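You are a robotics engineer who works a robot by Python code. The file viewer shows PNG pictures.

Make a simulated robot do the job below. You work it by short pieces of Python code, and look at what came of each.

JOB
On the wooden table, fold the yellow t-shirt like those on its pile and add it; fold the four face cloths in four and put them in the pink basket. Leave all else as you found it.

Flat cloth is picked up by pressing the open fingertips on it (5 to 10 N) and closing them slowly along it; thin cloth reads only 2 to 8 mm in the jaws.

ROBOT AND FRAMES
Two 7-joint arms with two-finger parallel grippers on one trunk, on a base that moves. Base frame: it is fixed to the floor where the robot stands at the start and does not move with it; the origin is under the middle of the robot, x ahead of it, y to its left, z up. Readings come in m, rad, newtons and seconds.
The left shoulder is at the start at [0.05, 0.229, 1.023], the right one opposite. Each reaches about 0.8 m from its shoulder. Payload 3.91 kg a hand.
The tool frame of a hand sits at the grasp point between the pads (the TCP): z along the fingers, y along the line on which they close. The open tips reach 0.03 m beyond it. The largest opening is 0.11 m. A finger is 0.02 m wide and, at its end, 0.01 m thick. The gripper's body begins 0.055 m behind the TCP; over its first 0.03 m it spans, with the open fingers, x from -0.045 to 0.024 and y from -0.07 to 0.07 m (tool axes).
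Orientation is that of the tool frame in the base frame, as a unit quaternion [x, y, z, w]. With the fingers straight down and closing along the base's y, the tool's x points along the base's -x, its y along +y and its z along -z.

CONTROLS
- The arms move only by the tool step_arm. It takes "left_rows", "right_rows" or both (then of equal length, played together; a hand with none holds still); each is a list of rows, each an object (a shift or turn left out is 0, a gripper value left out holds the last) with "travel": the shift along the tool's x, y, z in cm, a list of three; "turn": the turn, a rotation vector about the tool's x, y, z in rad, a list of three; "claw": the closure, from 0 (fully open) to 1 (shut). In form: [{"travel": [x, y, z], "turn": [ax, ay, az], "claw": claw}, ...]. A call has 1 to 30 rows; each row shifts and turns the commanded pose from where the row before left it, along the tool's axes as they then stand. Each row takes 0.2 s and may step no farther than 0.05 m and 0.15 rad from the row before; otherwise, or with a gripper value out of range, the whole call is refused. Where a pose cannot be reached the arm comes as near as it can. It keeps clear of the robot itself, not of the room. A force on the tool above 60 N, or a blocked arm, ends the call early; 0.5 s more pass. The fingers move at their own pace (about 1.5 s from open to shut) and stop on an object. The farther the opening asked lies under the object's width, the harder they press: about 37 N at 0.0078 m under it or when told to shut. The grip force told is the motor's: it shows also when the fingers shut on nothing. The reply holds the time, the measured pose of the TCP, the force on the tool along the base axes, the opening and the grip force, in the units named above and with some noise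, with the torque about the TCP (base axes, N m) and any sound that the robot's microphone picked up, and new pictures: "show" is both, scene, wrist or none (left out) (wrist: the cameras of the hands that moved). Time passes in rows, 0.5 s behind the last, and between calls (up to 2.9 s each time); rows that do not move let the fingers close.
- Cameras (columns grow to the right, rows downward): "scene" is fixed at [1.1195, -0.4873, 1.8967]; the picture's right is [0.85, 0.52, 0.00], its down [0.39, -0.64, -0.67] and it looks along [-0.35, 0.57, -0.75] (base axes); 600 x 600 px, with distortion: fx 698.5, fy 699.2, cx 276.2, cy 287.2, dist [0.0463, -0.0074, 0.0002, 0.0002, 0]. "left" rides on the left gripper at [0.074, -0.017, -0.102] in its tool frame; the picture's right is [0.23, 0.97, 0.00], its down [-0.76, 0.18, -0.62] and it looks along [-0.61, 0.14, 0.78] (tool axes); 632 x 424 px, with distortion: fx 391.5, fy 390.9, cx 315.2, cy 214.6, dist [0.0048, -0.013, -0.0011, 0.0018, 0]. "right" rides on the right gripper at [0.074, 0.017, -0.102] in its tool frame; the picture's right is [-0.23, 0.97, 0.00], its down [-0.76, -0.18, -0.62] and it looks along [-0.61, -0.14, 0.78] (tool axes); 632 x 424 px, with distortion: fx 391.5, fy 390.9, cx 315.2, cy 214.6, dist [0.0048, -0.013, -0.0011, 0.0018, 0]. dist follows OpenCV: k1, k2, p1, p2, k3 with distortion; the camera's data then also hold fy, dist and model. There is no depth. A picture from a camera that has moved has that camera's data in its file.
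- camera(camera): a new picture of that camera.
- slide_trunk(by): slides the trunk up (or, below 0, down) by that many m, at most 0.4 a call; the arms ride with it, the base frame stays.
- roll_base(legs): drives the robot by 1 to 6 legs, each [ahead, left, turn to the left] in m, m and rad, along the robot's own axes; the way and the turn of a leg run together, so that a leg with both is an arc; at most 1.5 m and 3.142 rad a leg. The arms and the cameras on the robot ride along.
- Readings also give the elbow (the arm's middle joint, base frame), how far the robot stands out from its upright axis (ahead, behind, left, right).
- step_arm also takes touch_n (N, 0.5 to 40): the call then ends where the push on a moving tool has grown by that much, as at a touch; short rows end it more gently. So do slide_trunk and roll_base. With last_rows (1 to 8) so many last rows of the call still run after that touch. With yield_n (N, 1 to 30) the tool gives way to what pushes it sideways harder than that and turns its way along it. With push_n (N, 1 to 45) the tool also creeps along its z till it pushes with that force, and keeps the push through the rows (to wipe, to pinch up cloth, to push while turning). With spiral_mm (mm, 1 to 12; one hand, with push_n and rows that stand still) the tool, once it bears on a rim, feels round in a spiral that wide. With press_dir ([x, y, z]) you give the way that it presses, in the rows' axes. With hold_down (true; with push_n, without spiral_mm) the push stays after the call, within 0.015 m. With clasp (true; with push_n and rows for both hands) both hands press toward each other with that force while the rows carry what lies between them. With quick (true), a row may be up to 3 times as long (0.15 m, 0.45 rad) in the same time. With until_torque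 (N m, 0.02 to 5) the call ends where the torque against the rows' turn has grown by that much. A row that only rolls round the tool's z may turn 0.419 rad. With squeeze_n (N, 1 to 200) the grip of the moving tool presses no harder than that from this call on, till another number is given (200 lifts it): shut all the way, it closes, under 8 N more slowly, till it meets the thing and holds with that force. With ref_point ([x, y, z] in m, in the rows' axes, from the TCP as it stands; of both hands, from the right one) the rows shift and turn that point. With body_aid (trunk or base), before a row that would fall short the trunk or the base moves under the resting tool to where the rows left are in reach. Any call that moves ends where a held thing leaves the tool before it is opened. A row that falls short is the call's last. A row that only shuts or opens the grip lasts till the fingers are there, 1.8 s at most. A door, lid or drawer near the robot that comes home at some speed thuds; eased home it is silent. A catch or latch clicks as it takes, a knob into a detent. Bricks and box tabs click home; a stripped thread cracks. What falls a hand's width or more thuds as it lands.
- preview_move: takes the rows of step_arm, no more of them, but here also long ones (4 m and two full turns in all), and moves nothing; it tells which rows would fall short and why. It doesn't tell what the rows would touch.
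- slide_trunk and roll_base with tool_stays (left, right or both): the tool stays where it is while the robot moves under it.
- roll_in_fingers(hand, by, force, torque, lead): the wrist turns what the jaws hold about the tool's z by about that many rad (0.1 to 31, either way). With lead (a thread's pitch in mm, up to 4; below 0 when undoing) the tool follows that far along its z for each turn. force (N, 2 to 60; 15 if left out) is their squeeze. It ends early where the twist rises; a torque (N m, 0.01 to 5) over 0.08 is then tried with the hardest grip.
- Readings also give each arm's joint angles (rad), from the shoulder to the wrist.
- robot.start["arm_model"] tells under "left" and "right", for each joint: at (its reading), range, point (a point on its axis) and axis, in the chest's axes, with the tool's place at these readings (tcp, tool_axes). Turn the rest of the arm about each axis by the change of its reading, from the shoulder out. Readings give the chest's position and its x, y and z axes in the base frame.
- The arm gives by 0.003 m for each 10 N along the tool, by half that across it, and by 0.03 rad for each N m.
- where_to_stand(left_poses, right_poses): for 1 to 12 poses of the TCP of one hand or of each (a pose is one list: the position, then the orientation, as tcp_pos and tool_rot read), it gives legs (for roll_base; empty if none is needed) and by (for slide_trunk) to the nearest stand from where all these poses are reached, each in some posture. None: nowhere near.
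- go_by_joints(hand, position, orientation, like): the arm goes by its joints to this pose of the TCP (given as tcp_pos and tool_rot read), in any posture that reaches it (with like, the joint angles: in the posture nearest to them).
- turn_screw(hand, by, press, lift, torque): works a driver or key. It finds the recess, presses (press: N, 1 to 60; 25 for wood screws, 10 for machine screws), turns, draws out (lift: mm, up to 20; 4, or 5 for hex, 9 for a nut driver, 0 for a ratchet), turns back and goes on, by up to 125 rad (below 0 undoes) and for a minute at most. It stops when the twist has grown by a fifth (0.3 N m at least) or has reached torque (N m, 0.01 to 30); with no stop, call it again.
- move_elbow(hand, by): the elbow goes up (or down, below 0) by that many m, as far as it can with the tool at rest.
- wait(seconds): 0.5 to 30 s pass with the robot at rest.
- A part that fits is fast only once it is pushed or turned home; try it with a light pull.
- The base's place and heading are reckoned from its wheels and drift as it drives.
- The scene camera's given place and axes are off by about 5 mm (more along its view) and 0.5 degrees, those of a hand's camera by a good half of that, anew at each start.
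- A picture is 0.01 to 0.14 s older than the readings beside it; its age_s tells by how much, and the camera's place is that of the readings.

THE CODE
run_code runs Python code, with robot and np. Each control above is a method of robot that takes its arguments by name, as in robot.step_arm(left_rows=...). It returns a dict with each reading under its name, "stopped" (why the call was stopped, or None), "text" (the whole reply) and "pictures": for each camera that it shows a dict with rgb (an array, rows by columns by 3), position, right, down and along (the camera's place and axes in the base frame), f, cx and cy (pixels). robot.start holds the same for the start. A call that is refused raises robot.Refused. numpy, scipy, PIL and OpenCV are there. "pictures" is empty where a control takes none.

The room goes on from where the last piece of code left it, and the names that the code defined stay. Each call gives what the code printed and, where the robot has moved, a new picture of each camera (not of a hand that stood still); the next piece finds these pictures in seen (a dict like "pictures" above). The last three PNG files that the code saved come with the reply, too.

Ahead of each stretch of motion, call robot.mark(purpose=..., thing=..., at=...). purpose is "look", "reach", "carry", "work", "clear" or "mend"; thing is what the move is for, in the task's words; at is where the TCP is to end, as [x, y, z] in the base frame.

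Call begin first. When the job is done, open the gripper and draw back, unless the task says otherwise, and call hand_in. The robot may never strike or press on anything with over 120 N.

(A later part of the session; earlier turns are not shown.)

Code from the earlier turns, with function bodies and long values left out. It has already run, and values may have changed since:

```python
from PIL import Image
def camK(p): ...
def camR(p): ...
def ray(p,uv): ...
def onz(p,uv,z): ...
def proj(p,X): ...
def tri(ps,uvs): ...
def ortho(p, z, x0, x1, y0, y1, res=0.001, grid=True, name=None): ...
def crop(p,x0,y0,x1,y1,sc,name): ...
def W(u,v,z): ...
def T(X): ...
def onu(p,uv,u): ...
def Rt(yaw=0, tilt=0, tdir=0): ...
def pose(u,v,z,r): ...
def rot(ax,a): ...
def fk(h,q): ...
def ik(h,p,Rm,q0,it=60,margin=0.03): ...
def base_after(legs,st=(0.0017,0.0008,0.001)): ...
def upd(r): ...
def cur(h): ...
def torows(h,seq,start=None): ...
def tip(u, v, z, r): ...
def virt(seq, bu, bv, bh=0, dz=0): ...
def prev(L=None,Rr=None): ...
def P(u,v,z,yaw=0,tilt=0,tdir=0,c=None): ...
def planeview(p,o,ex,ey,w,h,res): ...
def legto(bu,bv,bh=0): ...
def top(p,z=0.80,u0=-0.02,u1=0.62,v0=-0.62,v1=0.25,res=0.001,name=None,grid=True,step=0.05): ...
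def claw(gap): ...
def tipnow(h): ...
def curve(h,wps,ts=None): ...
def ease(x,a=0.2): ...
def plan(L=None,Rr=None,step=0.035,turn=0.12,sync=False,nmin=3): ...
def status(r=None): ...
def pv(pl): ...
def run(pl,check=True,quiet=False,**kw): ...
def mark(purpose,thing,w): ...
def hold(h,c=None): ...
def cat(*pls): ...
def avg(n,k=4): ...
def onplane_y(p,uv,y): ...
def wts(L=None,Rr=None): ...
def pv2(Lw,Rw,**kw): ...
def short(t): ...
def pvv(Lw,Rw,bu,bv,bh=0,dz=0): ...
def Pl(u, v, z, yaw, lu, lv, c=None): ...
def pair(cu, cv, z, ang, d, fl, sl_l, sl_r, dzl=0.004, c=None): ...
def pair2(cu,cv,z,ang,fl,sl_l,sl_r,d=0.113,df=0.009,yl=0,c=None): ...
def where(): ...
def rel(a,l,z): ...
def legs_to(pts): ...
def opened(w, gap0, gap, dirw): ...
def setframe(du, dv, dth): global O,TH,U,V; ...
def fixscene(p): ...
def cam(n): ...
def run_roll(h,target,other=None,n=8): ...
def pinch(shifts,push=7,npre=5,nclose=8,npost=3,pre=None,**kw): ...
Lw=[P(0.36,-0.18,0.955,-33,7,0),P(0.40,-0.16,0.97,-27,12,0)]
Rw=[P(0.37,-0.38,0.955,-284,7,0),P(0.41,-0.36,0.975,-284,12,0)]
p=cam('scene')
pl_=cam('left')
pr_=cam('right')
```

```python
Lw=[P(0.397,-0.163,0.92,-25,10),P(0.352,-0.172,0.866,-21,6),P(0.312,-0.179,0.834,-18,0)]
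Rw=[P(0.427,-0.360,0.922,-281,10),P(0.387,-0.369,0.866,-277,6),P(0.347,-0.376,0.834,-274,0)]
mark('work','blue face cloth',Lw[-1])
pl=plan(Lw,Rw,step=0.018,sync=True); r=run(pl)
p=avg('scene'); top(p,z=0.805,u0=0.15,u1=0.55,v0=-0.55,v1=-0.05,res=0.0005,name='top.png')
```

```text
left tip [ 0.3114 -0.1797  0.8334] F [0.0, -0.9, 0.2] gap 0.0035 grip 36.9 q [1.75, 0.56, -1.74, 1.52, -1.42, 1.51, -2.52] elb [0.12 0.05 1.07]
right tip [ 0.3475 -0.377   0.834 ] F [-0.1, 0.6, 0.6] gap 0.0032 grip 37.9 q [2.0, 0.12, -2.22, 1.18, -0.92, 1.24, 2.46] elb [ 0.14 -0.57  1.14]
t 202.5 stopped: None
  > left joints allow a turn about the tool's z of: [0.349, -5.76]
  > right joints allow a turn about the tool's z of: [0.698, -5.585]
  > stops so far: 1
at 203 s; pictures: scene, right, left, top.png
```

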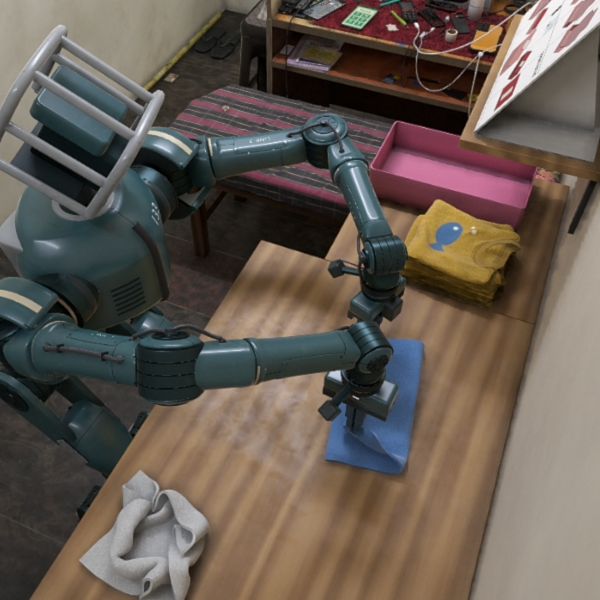

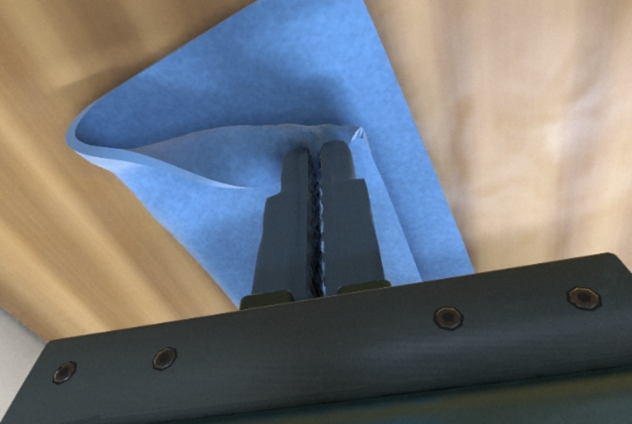

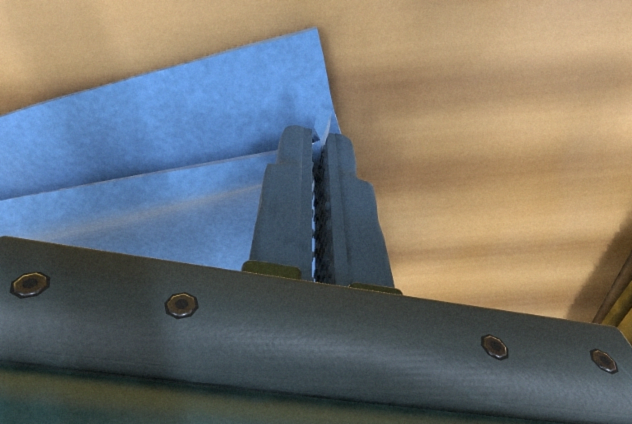

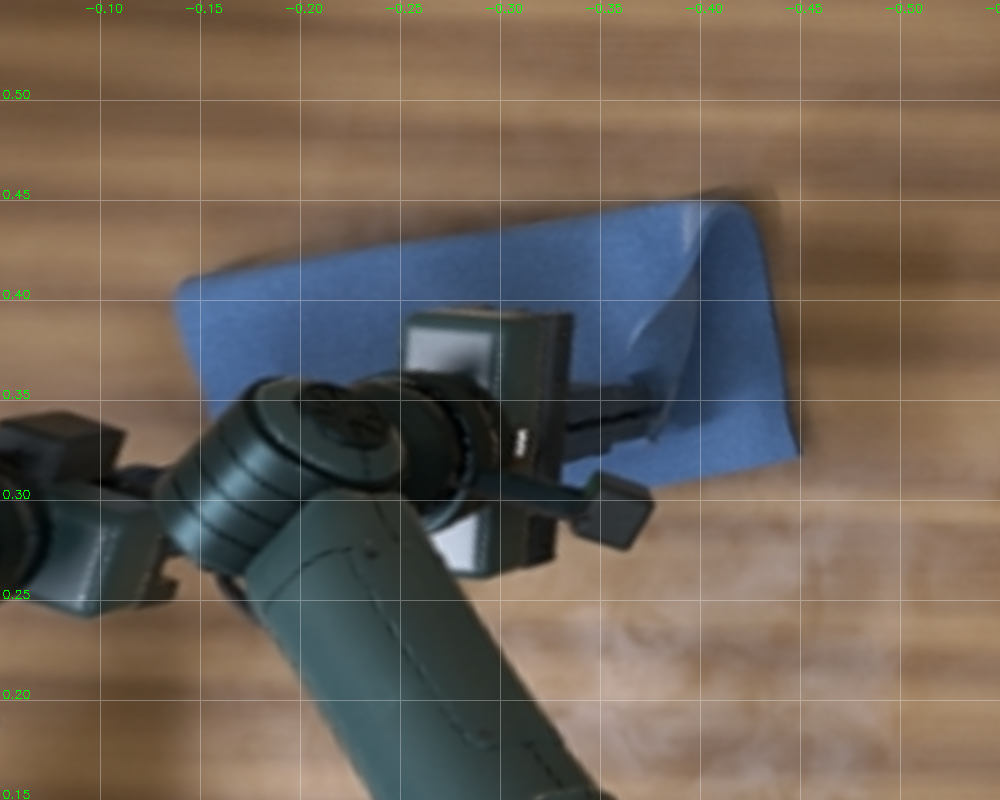

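```python
pl_=avg('left');pr_=avg('right')
print('L lower corner',T(onz(pl_,[[318,28]],0.808)[0]),T(onz(pl_,[[0,116]],0.808)[0]), T(onz(pl_,[[341,134]],0.808)[0]))
print('L held edge',T(onz(pl_,[[277,151]],0.832)[0]),T(onz(pl_,[[0,200]],0.828)[0]),T(onz(pl_,[[330,118]],0.834)[0]))
print('R lower edge',T(onz(pr_,[[364,0]],0.804)[0]),T(onz(pr_,[[473,274]],0.804)[0]))
print('R held edge',T(onz(pr_,[[366,135]],0.834)[0]),T(onz(pr_,[[422,282]],0.83)[0]))
top(pl_,z=0.808,u0=0.2,u1=0.45,v0=-0.35,v1=-0.1,res=0.0004,name='l.png',step=0.025)
top(pr_,z=0.805,u0=0.25,u1=0.5,v0=-0.5,v1=-0.25,res=0.0004,name='r.png',step=0.025)
crop(pr_,40,60,440,300,3,'c.png')
```

```text
L lower corner [ 0.27209603 -0.17541585  0.808     ] [ 0.29575052 -0.31529016  0.808     ] [ 0.31637468 -0.16852893  0.808     ]
L held edge [ 0.30926935 -0.19430217  0.832     ] [ 0.32585066 -0.32040824  0.828     ] [ 0.29634742 -0.17303981  0.834     ]
R lower edge [ 0.31477393 -0.41633286  0.804     ] [ 0.28467735 -0.25448987  0.804     ]
R held edge [ 0.32536485 -0.37861427  0.834     ] [ 0.31606277 -0.28708671  0.83      ]
at 203 s; pictures: l.png, r.png, c.png
```

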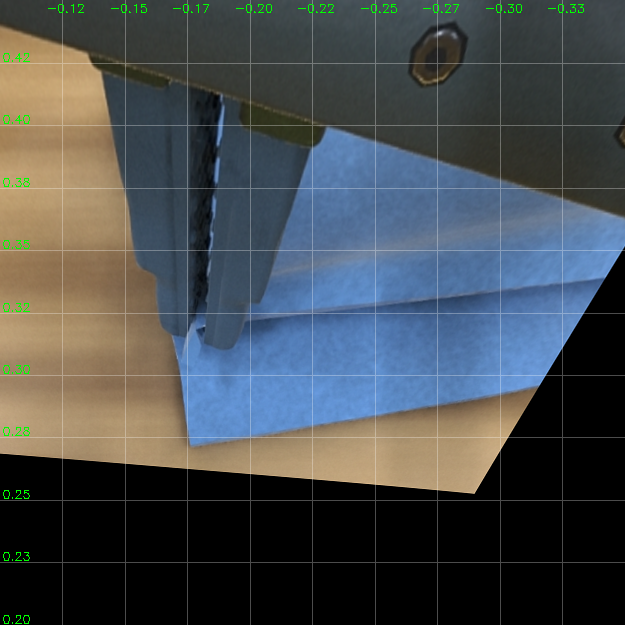

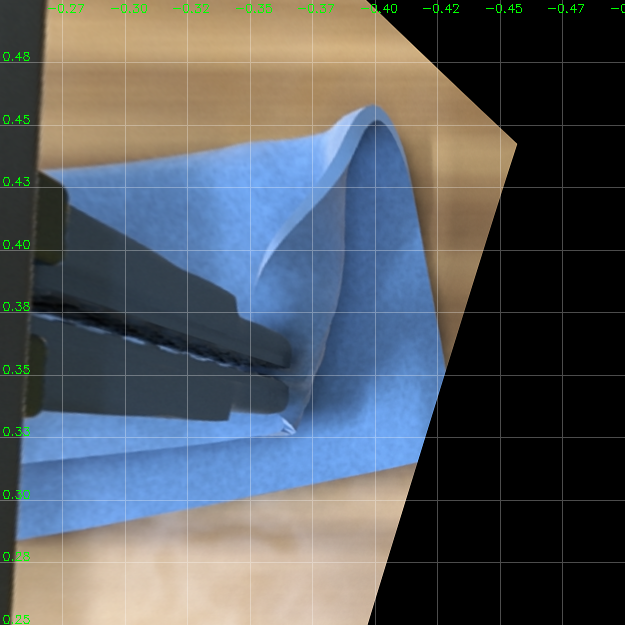

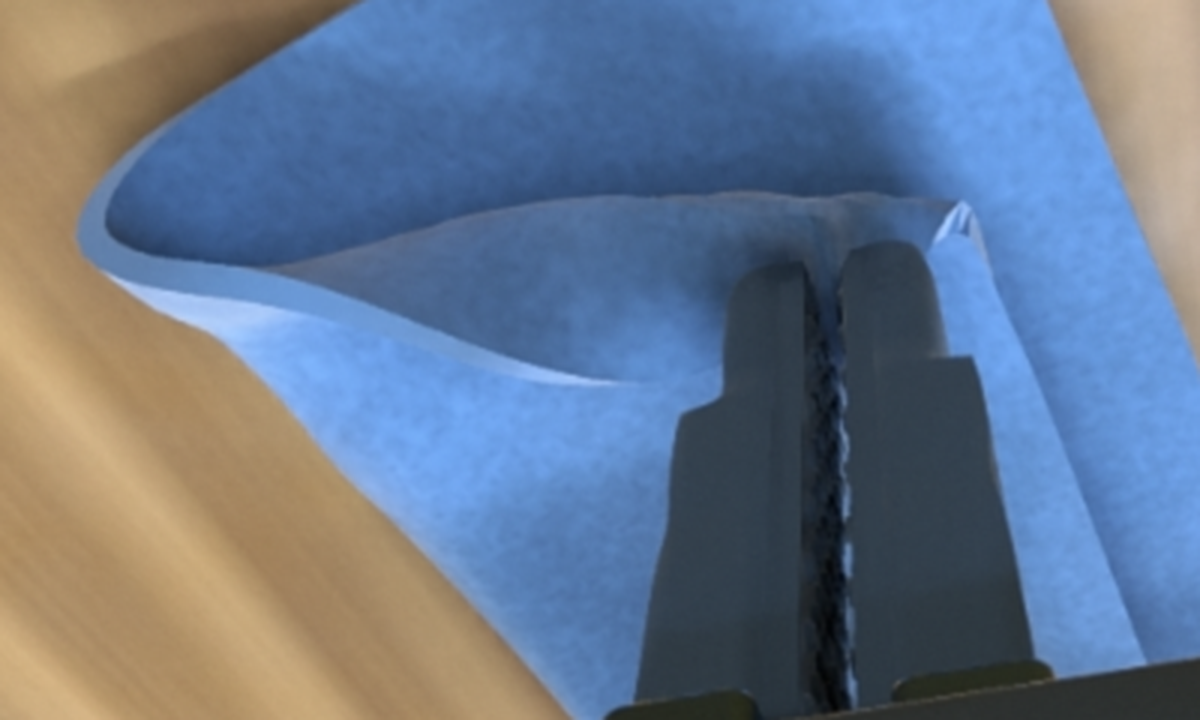

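```python
Lw=[P(0.292,-0.185,0.823,-16,0),P(0.284,-0.186,0.8155,-16,0)]
Rw=[P(0.338,-0.382,0.821,-274,0),P(0.333,-0.384,0.813,-274,0)]
mark('work','blue face cloth',Lw[-1])
r=run(plan(Lw,Rw,step=0.012,sync=True),quiet=True)
l0=P(0.284,-0.186,0.8155,-16,0,0,claw(0.02)); r0=P(0.333,-0.384,0.813,-274,0,0,claw(0.022))
Lw=[P(0.284,-0.184,0.845,-16,0),P(0.30,-0.16,0.90,0,0,0,claw(0.03))]
Rw=[P(0.333,-0.386,0.835,-274,0),P(0.335,-0.386,0.87,-274,0,0,claw(0.022))]
mark('clear','blue face cloth',Lw[-1])
r=run({'left':[l0,l0,l0],'right':[r0,r0,r0]},quiet=True)
r=run(plan(Lw,Rw,step=0.02,sync=True))
p=avg('scene'); top(p,z=0.805,u0=0.15,u1=0.55,v0=-0.55,v1=-0.05,res=0.0005,name='top.png')
```

```text
left tip [ 0.2997 -0.1598  0.8993] F [-0.2, -0.2, -0.1] gap 0.0286 grip 0.1 q [1.87, 0.62, -1.7, 1.55, -1.33, 1.62, -2.23] elb [0.1  0.07 1.1 ]
right tip [ 0.3353 -0.3856  0.8697] F [0.2, -0.2, 0.3] gap 0.0222 grip 0.1 q [2.07, 0.16, -2.2, 1.24, -0.9, 1.3, 2.47] elb [ 0.13 -0.59  1.16]
t 206.5 stopped: None
  > left joints allow a turn about the tool's z of: [0.698, -5.411]
  > right joints allow a turn about the tool's z of: [0.698, -5.585]
  > stops so far: 1
at 206 s; pictures: scene, right, left, top.png
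```

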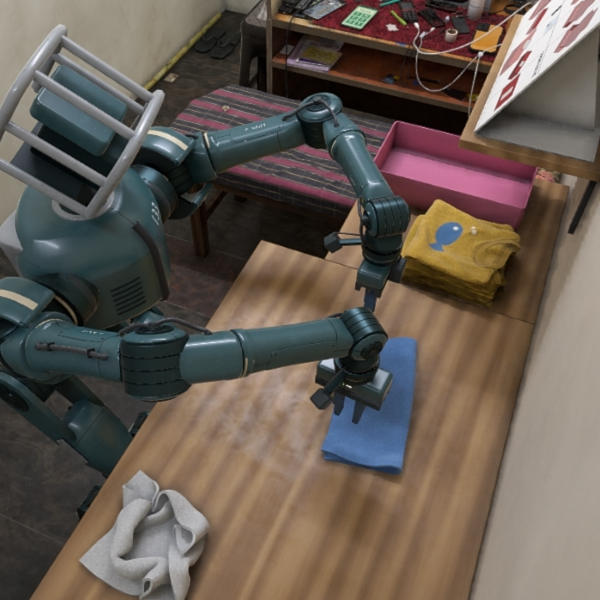

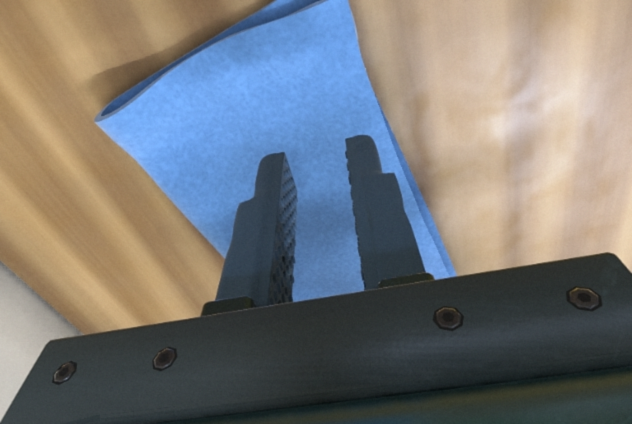

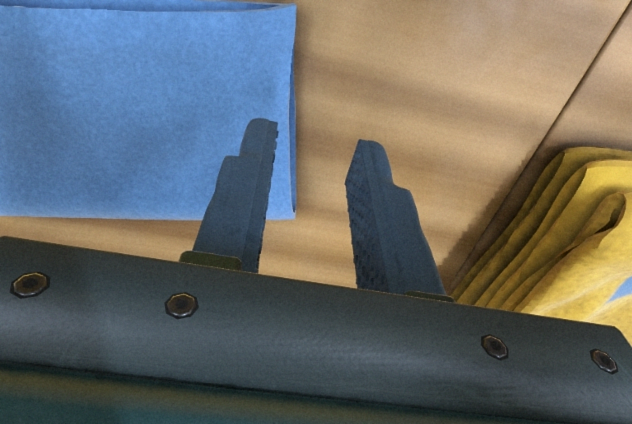

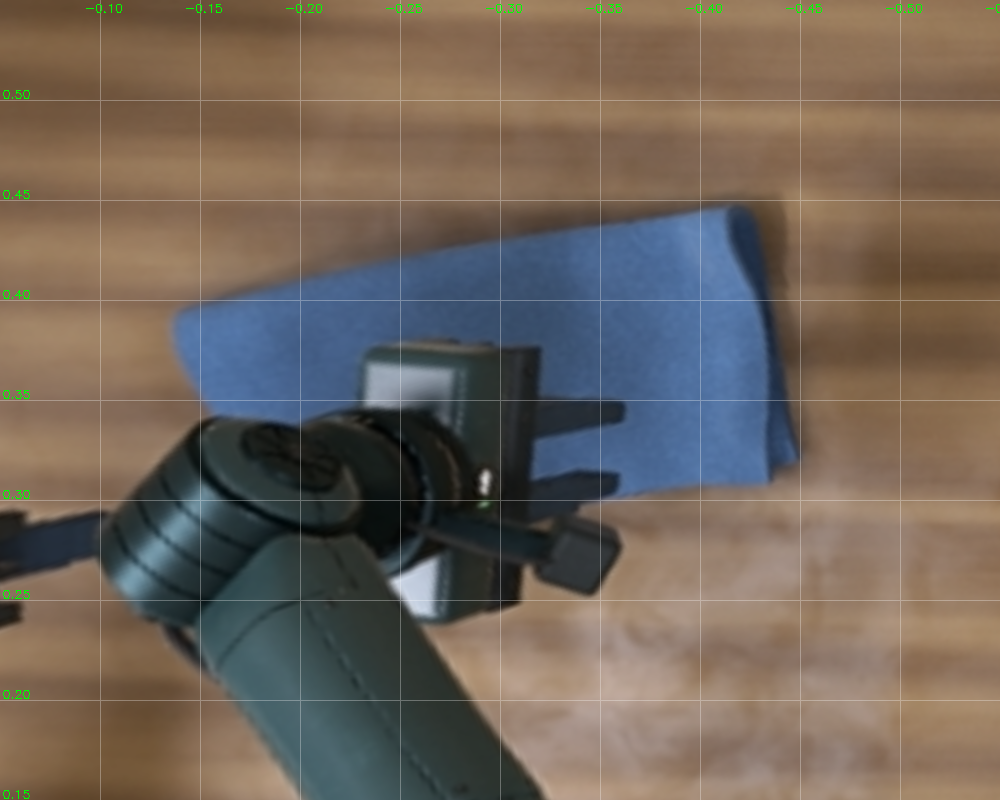

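```python
pl_=avg('left');pr_=avg('right');ps=avg('scene')
a=[T(x) for x in onz(pl_,[[296,5],[295,219],[0,215],[0,2]],0.812)];print(np.round(a,3))
b=[T(x) for x in onz(pr_,[[95,122],[349,0],[455,274]],0.812)];print(np.round(b,3))
b=[T(x) for x in onz(pr_,[[97,118],[272,2]],0.804)];print(np.round(b,3))
top(pl_,z=0.812,u0=0.2,u1=0.5,v0=-0.4,v1=-0.05,res=0.0005,name='l.png',step=0.025)
top(pr_,z=0.808,u0=0.25,u1=0.5,v0=-0.5,v1=-0.2,res=0.0005,name='r.png',step=0.025)
top(ps,z=0.882,u0=0.1,u1=0.6,v0=-0.05,v1=0.5,res=0.0006,name='top.png',step=0.05)
```

```text
[[ 0.267 -0.177  0.812]
 [ 0.404 -0.151  0.812]
 [ 0.449 -0.361  0.812]
 [ 0.299 -0.324  0.812]]
[[ 0.446 -0.406  0.812]
 [ 0.307 -0.421  0.812]
 [ 0.277 -0.233  0.812]]
[[ 0.45  -0.405  0.804]
 [ 0.34  -0.429  0.804]]
at 206 s; pictures: l.png, r.png, top.png
```

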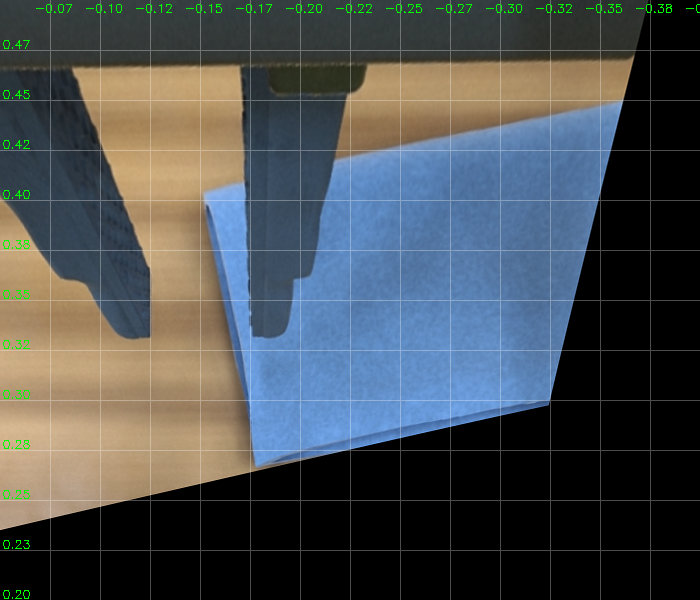

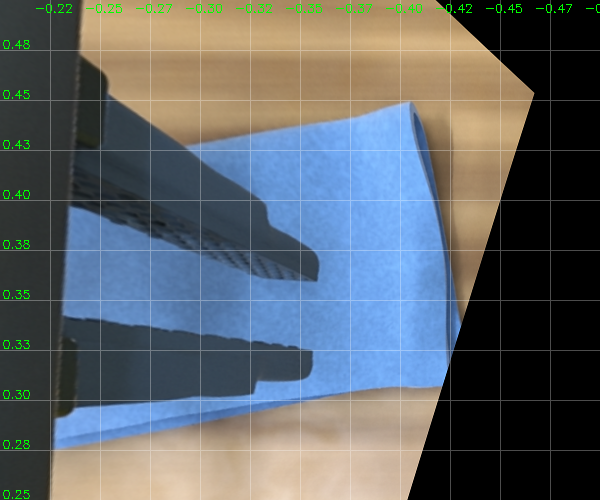

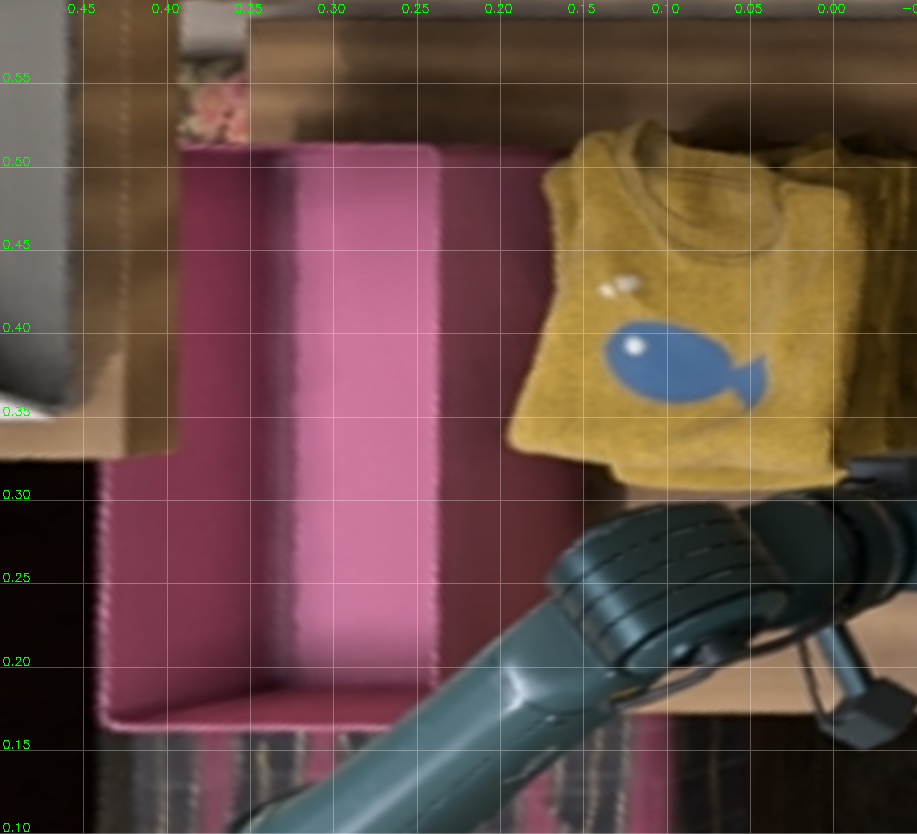

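```python
Lb=[P(0.33,-0.2,1.05,40,15),P(0.28,0.1,1.06,80,25),P(0.30,0.34,1.05,90,30),P(0.43,0.34,1.0,90,42),P(0.485,0.34,0.96,90,48),P(0.45,0.34,0.89,90,45),P(0.40,0.34,0.845,90,40),P(0.36,0.34,0.825,90,32)]
for st in [(-0.197,-0.324,0),(-0.2,-0.29,-25),(-0.25,-0.21,-20),(-0.28,-0.15,-15),(-0.3,-0.1,-15),(-0.3,-0.1,0),(-0.31,-0.03,0)]:
    print(st,short(pvv(Lb,None,*st)))
```

```text
(-0.197, -0.324, 0) left : row 4, 5, 6 (row 4: joint 4 at its end (1 is at the shoulder); short by 0.057 m and 0.087 rad; another posture of the arm reaches the last pos
(-0.2, -0.29, -25) left : row 2, 3, 4 (row 2: joint 1, 6 at its end (1 is at the shoulder); short by 0.125 m and 0.297 rad; another posture of the arm reaches the last 
(-0.25, -0.21, -20) every row is in reach
(-0.28, -0.15, -15) every row is in reach
(-0.3, -0.1, -15) every row is in reach
(-0.3, -0.1, 0) left : row 1, 2, 5 (row 1: the arm would meet the other arm; short by 0.159 m and 0.349 rad; another posture of the arm reaches the last pose; with b
(-0.31, -0.03, 0) left : row 1, 2 (row 1: the arm would meet the other arm; short by 0.234 m and 0.436 rad; another posture of the arm reaches the last pose; with body
at 206 s; pictures: scene
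```

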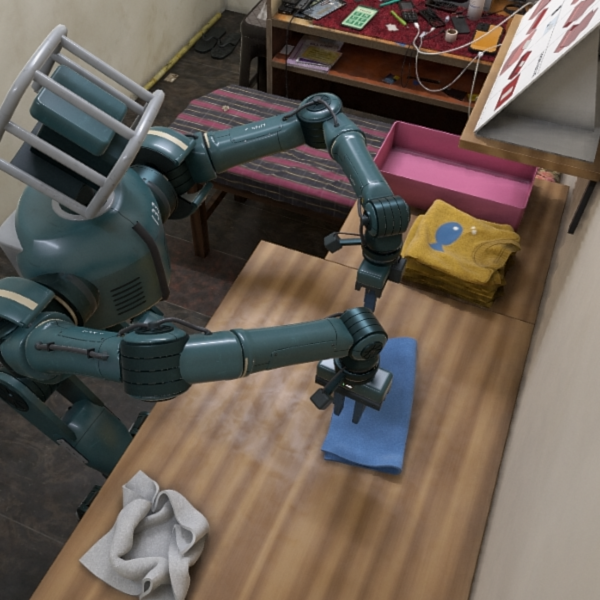

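```python
Lw=[P(0.335,-0.215,0.885,5,0,0,claw(0.04)),P(0.362,-0.293,0.85,11.5,0),P(0.364,-0.300,0.818,11.5,0)]
Rw=[P(0.30,-0.50,0.93,-250,0),P(0.245,-0.58,0.98,-225,0),P(0.22,-0.60,1.0,-215,0,0,claw(0.04))]
mark('reach','blue face cloth',Lw[-1])
r=run(plan(Lw,Rw,step=0.03,turn=0.14,sync=True))
Image.fromarray(cam('left')['rgb']).save('l0.png')
r=pinch({'left':(0,0)},push=7,npre=4,nclose=8,npost=2)
```

```text
left tip [ 0.3643 -0.3     0.818 ] F [-0.2, 0.1, 0.2] gap 0.0397 grip 0.1 q [1.69, 0.11, -1.74, 1.01, -1.4, 1.5, -2.06] elb [ 0.16 -0.08  1.05]
right tip [ 0.2183 -0.6004  0.9989] F [0.3, -0.3, 0.5] gap 0.0406 grip 0.1 q [2.47, 0.91, -2.11, 1.77, -1.03, 1.68, 1.36] elb [-0.01 -0.79  1.18]
t 209.6 stopped: None
  > left joints allow a turn about the tool's z of: [0.873, -5.236]
  > right joints allow a turn about the tool's z of: [1.745, -4.363]
  > stops so far: 1
left tip [ 0.365  -0.3     0.8106] F [-0.8, 0.2, 6.9] gap 0.0078 grip 36.4 q [1.67, 0.11, -1.74, 1.01, -1.41, 1.49, -2.06] elb [ 0.16 -0.08  1.05]
right tip [ 0.218  -0.6004  0.999 ] F [0.4, -0.2, 0.3] gap 0.0406 grip 0.0 q [2.47, 0.91, -2.11, 1.76, -1.03, 1.68, 1.36] elb [-0.01 -0.79  1.18]
t 214.1 stopped: None
  > left joints allow a turn about the tool's z of: [0.873, -5.061]
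  > stops so far: 1
at 214 s; pictures: scene, right, left, l0.png
```

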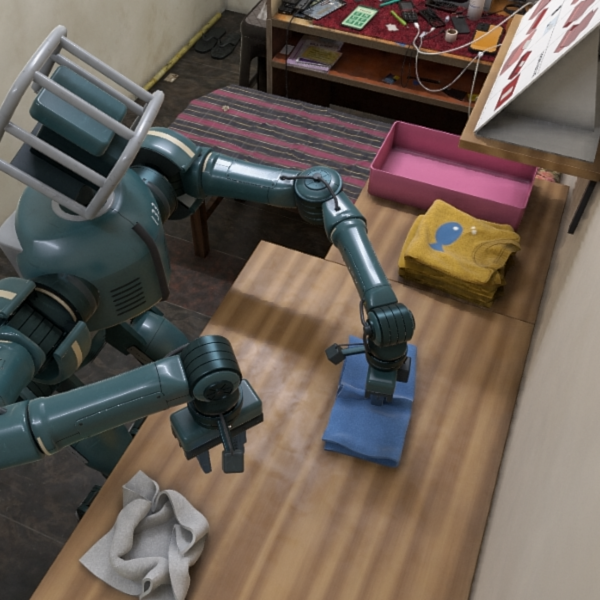

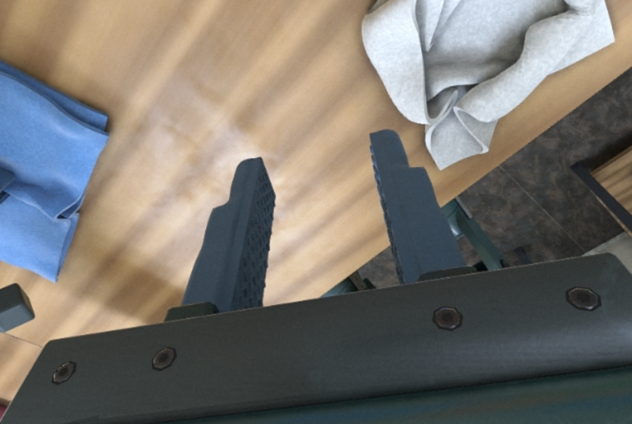

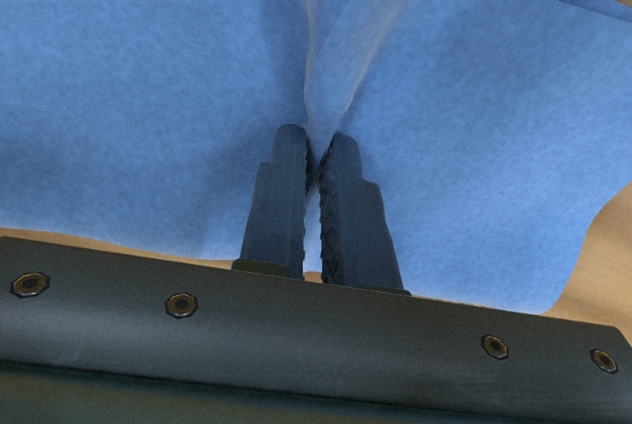

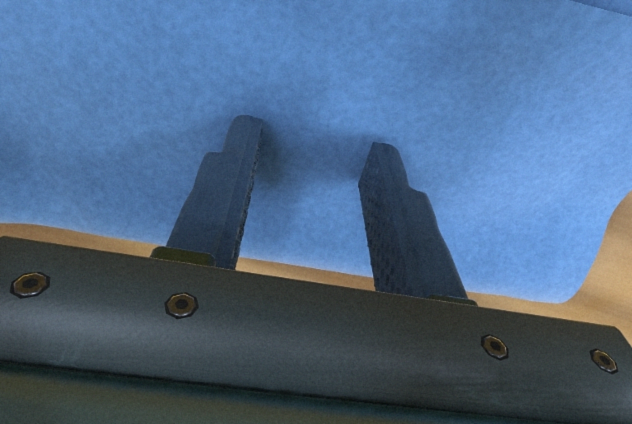

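```python
Lw=[P(0.365,-0.300,0.90,11.5,0),P(0.36,-0.297,0.97,14,0),P(0.34,-0.27,1.02,25,5)]
mark('work','blue face cloth',Lw[-1])
r=run(plan(Lw,None,step=0.022))
ps=avg('scene');crop(ps,280,250,460,450,5,'c.png')
Image.fromarray(cam('right')['rgb']).save('r.png')
```

```text
left tip [ 0.3404 -0.2688  1.0165] F [-0.1, -0.2, -0.5] gap 0.0077 grip 35.5 q [2.01, 0.2, -1.6, 1.06, -1.28, 1.78, -1.83] elb [ 0.13 -0.06  1.15]
right tip [ 0.2184 -0.6004  0.9989] F [0.5, -0.2, 0.4] gap 0.0406 grip 0.1 q [2.47, 0.91, -2.11, 1.76, -1.03, 1.68, 1.36] elb [-0.01 -0.79  1.18]
t 217.1 stopped: None
  > left joints allow a turn about the tool's z of: [1.047, -5.061]
  > stops so far: 1
at 218 s; pictures: scene, left, c.png, r.png
```

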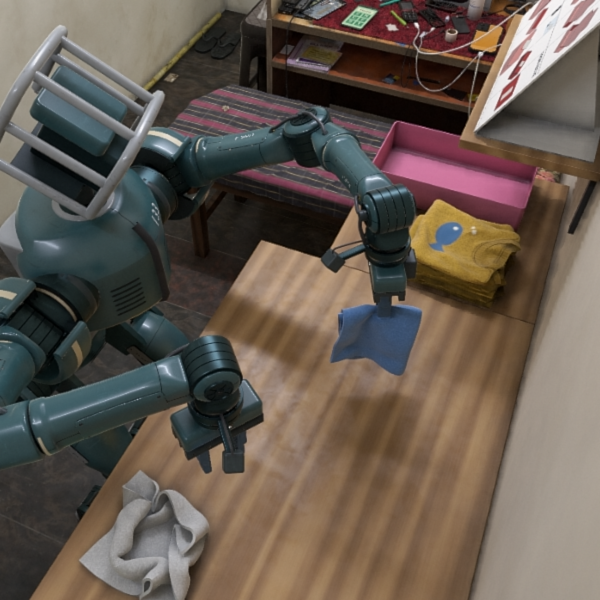

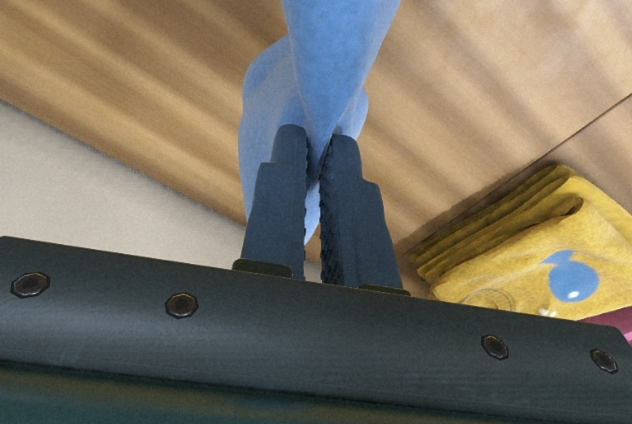

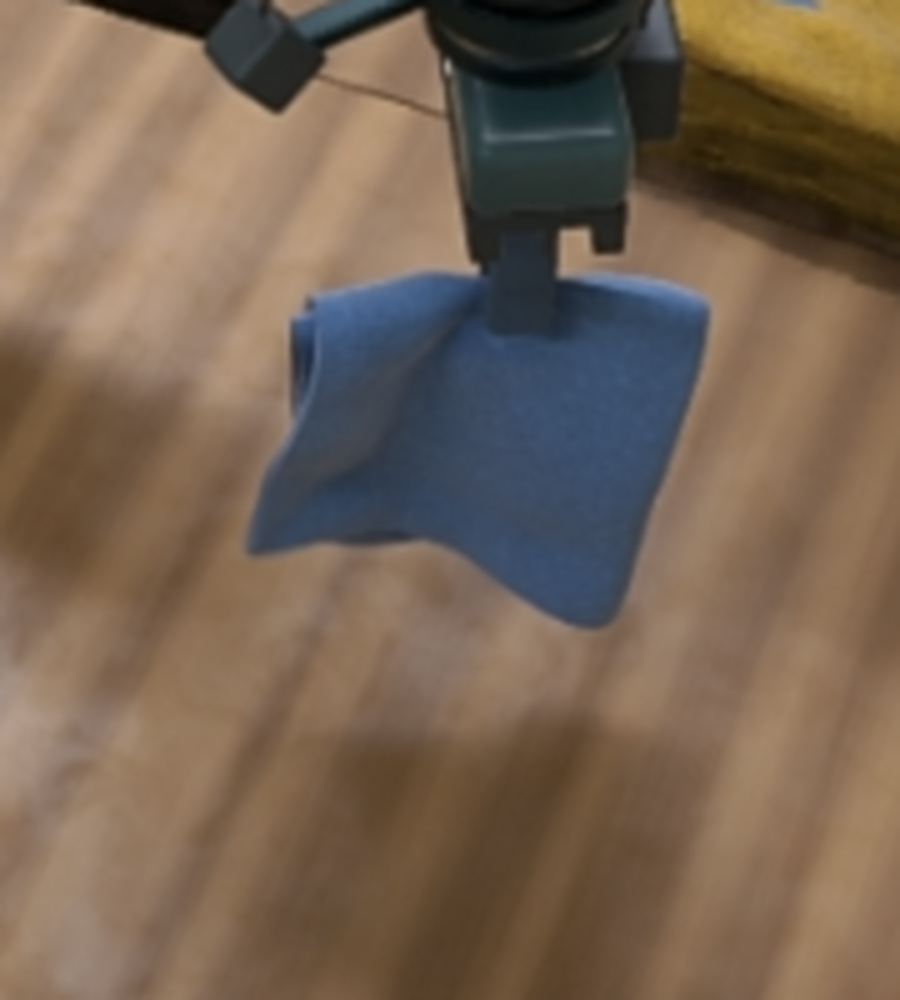

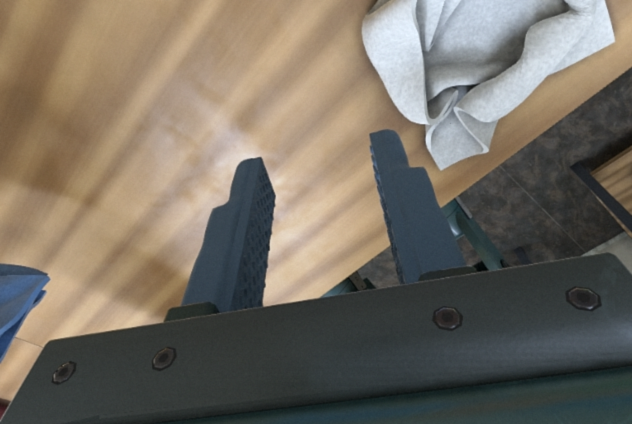

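```python
tgt=P(0.30,0.34,1.05,90,28)
mark('carry','blue face cloth',tgt)
r=upd(robot.roll_base(legs=legs_to([(-0.29,-0.15,-15)])));status(r);print(where())
assert r['stopped'] is None
Lw=[P(0.245,-0.05,1.055,45,12),P(0.25,0.2,1.06,78,22),tgt]
r=run(plan(Lw,None,step=0.04,turn=0.13))
ps=avg('scene');crop(ps,340,90,560,290,5,'c.png')
```

```text
left tip [ 0.2459 -0.239   1.0165] F [-0.1, -0.1, -0.2] gap 0.0077 grip 35.2 q [2.01, 0.2, -1.6, 1.06, -1.28, 1.78, -1.83] elb [0.09 0.02 1.15]
right tip [ 0.0444 -0.529   0.9992] F [0.2, -0.2, 0.3] gap 0.0406 grip 0.1 q [2.47, 0.91, -2.11, 1.76, -1.03, 1.68, 1.36] elb [-0.23 -0.65  1.17]
t 220.1 stopped: None
  > stops so far: 1
(array([-0.294, -0.159]), -14.4)
left tip [0.3001 0.3405 1.051 ] F [-0.3, 0.1, -0.2] gap 0.0072 grip 33.0 q [2.21, 1.36, -1.57, 1.17, -1.71, 1.71, -1.57] elb [-0.05  0.32  1.07]
right tip [ 0.0443 -0.5287  0.9992] F [0.4, -0.1, 0.4] gap 0.0406 grip 0.1 q [2.47, 0.91, -2.11, 1.76, -1.03, 1.68, 1.36] elb [-0.23 -0.65  1.17]
t 224.6 stopped: None
  > left joints allow a turn about the tool's z of: [1.396, -4.538]
  > stops so far: 1
at 225 s; pictures: scene, right, left, c.png
```

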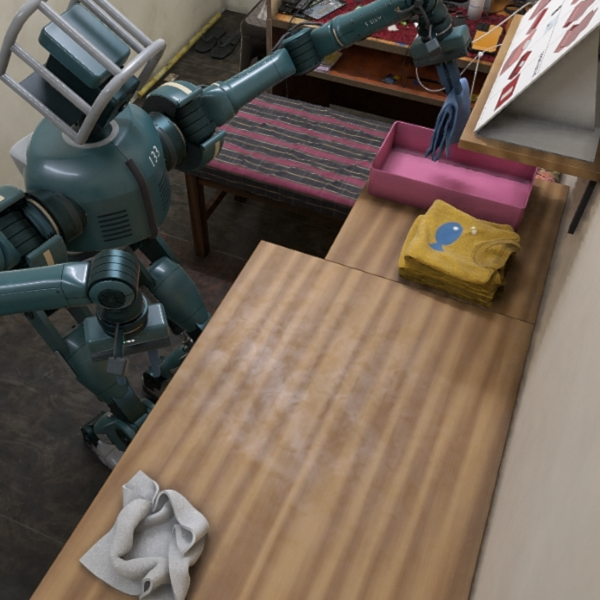

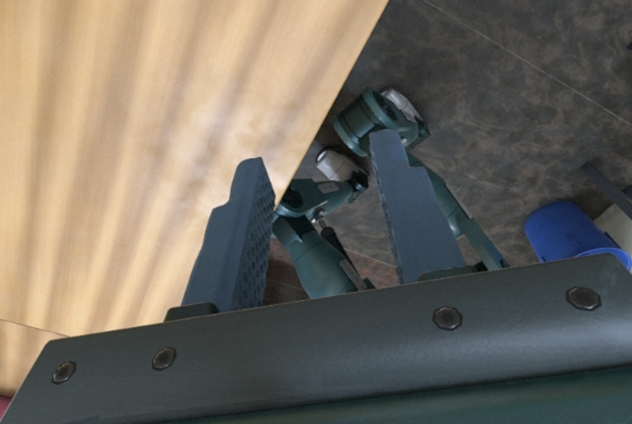

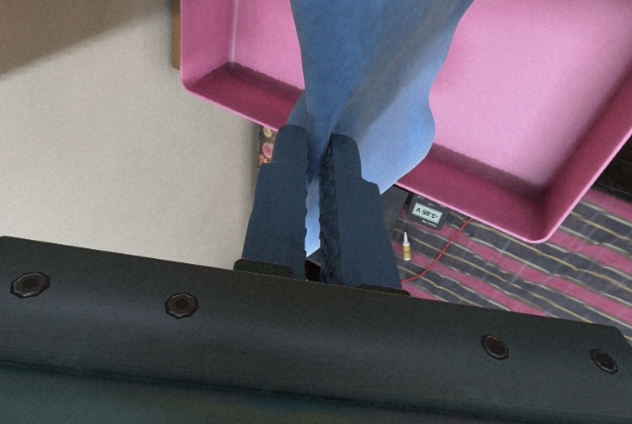

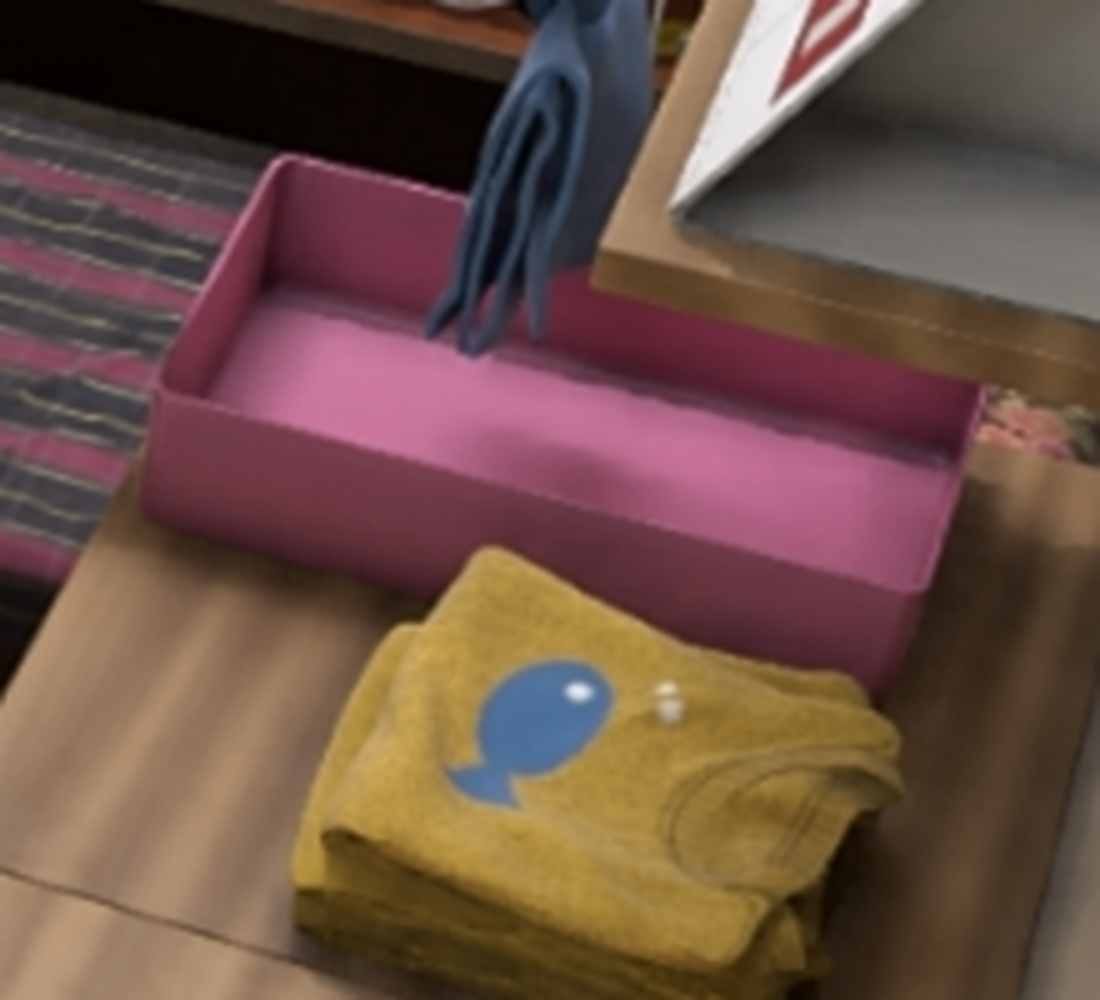

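```python
pl_=avg('left');ps=avg('scene')
print(np.round([T(x) for x in onz(pl_,[[181,88],[545,245],[181,0],[632,125]],0.884)],3))
print(np.round([T(x) for x in onz(pl_,[[229,63],[545,190]],0.808)],3))
top(pl_,z=0.884,u0=0.1,u1=0.6,v0=0.2,v1=0.55,res=0.0006,name='l.png',step=0.05)
# hanging cloth: scene rays of lower corners
for px in [(426,157),(435,161),(448,157)]:
    print([np.round(T(onz(ps,[px],z)[0]),3) for z in (0.90,0.915,0.93)])
print(proj(ps,W(*tipnow('left'))))
```

```text
[[0.517 0.437 0.884]
 [0.164 0.425 0.884]
 [0.519 0.358 0.884]
 [0.169 0.327 0.884]]
[[0.517 0.426 0.808]
 [0.17  0.417 0.808]]
[array([0.275, 0.303, 0.9  ]), array([0.279, 0.284, 0.915]), array([0.282, 0.264, 0.93 ])]
[array([0.298, 0.297, 0.9  ]), array([0.301, 0.278, 0.915]), array([0.304, 0.258, 0.93 ])]
[array([0.321, 0.323, 0.9  ]), array([0.324, 0.303, 0.915]), array([0.326, 0.283, 0.93 ])]
[[453.56321715  92.89557328]]
at 226 s; pictures: l.png
```

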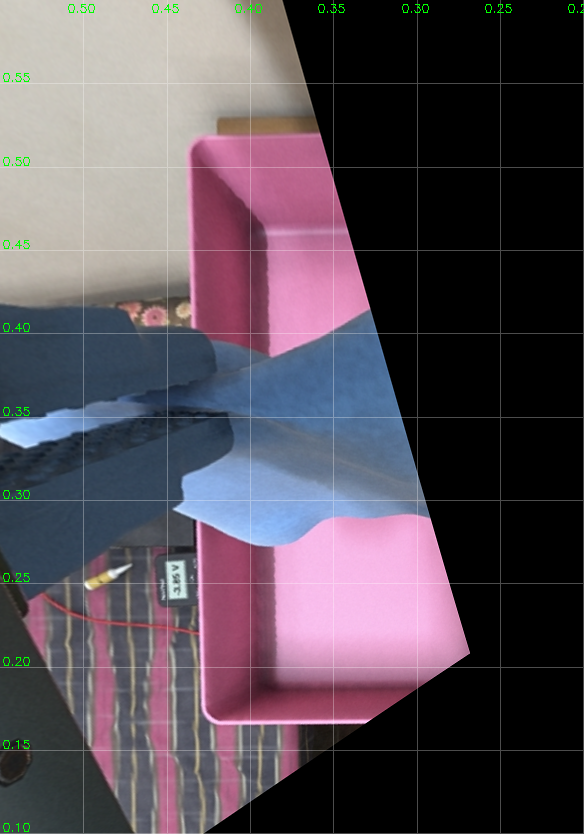

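```python
vb=0.334
Lw=[P(0.335,vb,1.0,91,36),P(0.40,vb,0.972,91,44),P(0.483,vb+0.001,0.956,91,48)]
mark('carry','blue face cloth',P(0.35,vb,0.826,91,40))
r=run(plan(Lw,None,step=0.03))
ps=avg('scene');crop(ps,340,90,560,290,5,'c0.png')
Image.fromarray(cam('left')['rgb']).save('l0.png')
Lw=[P(0.455,vb,0.934,91,47),P(0.42,vb,0.896,91,45),P(0.382,vb-0.001,0.853,91,42),P(0.352,vb-0.002,0.828,91,40)]
assert r['stopped'] is None
r=run(plan(Lw,None,step=0.018))
ps=avg('scene');crop(ps,340,90,560,290,5,'c.png')
```

```text
left tip [0.4834 0.3354 0.9557] F [-0.4, 0.4, 0.1] gap 0.007 grip 32.7 q [1.84, 1.09, -1.74, 0.7, -1.41, 0.88, -1.74] elb [0.03 0.27 1.06]
right tip [ 0.0443 -0.5287  0.9992] F [0.3, 0.1, 0.2] gap 0.0406 grip 0.1 q [2.47, 0.91, -2.11, 1.76, -1.03, 1.68, 1.36] elb [-0.23 -0.65  1.17]
t 228.3 stopped: None
  > left joints allow a turn about the tool's z of: [1.222, -4.712]
  > stops so far: 1
left tip [0.3527 0.3332 0.8279] F [0.0, 0.2, 1.5] gap 0.007 grip 32.9 q [1.74, 1.57, -1.82, 1.42, -1.66, 0.78, -1.4] elb [-0.09  0.35  1.02]
right tip [ 0.0441 -0.5288  0.9992] F [0.2, 0.0, 0.2] gap 0.0406 grip 0.0 q [2.47, 0.91, -2.11, 1.76, -1.03, 1.68, 1.36] elb [-0.23 -0.65  1.17]
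t 231.6 stopped: None
  > left joints allow a turn about the tool's z of: [1.571, -4.363]
  > stops so far: 1
at 232 s; pictures: scene, left, c0.png, l0.png, c.png
```

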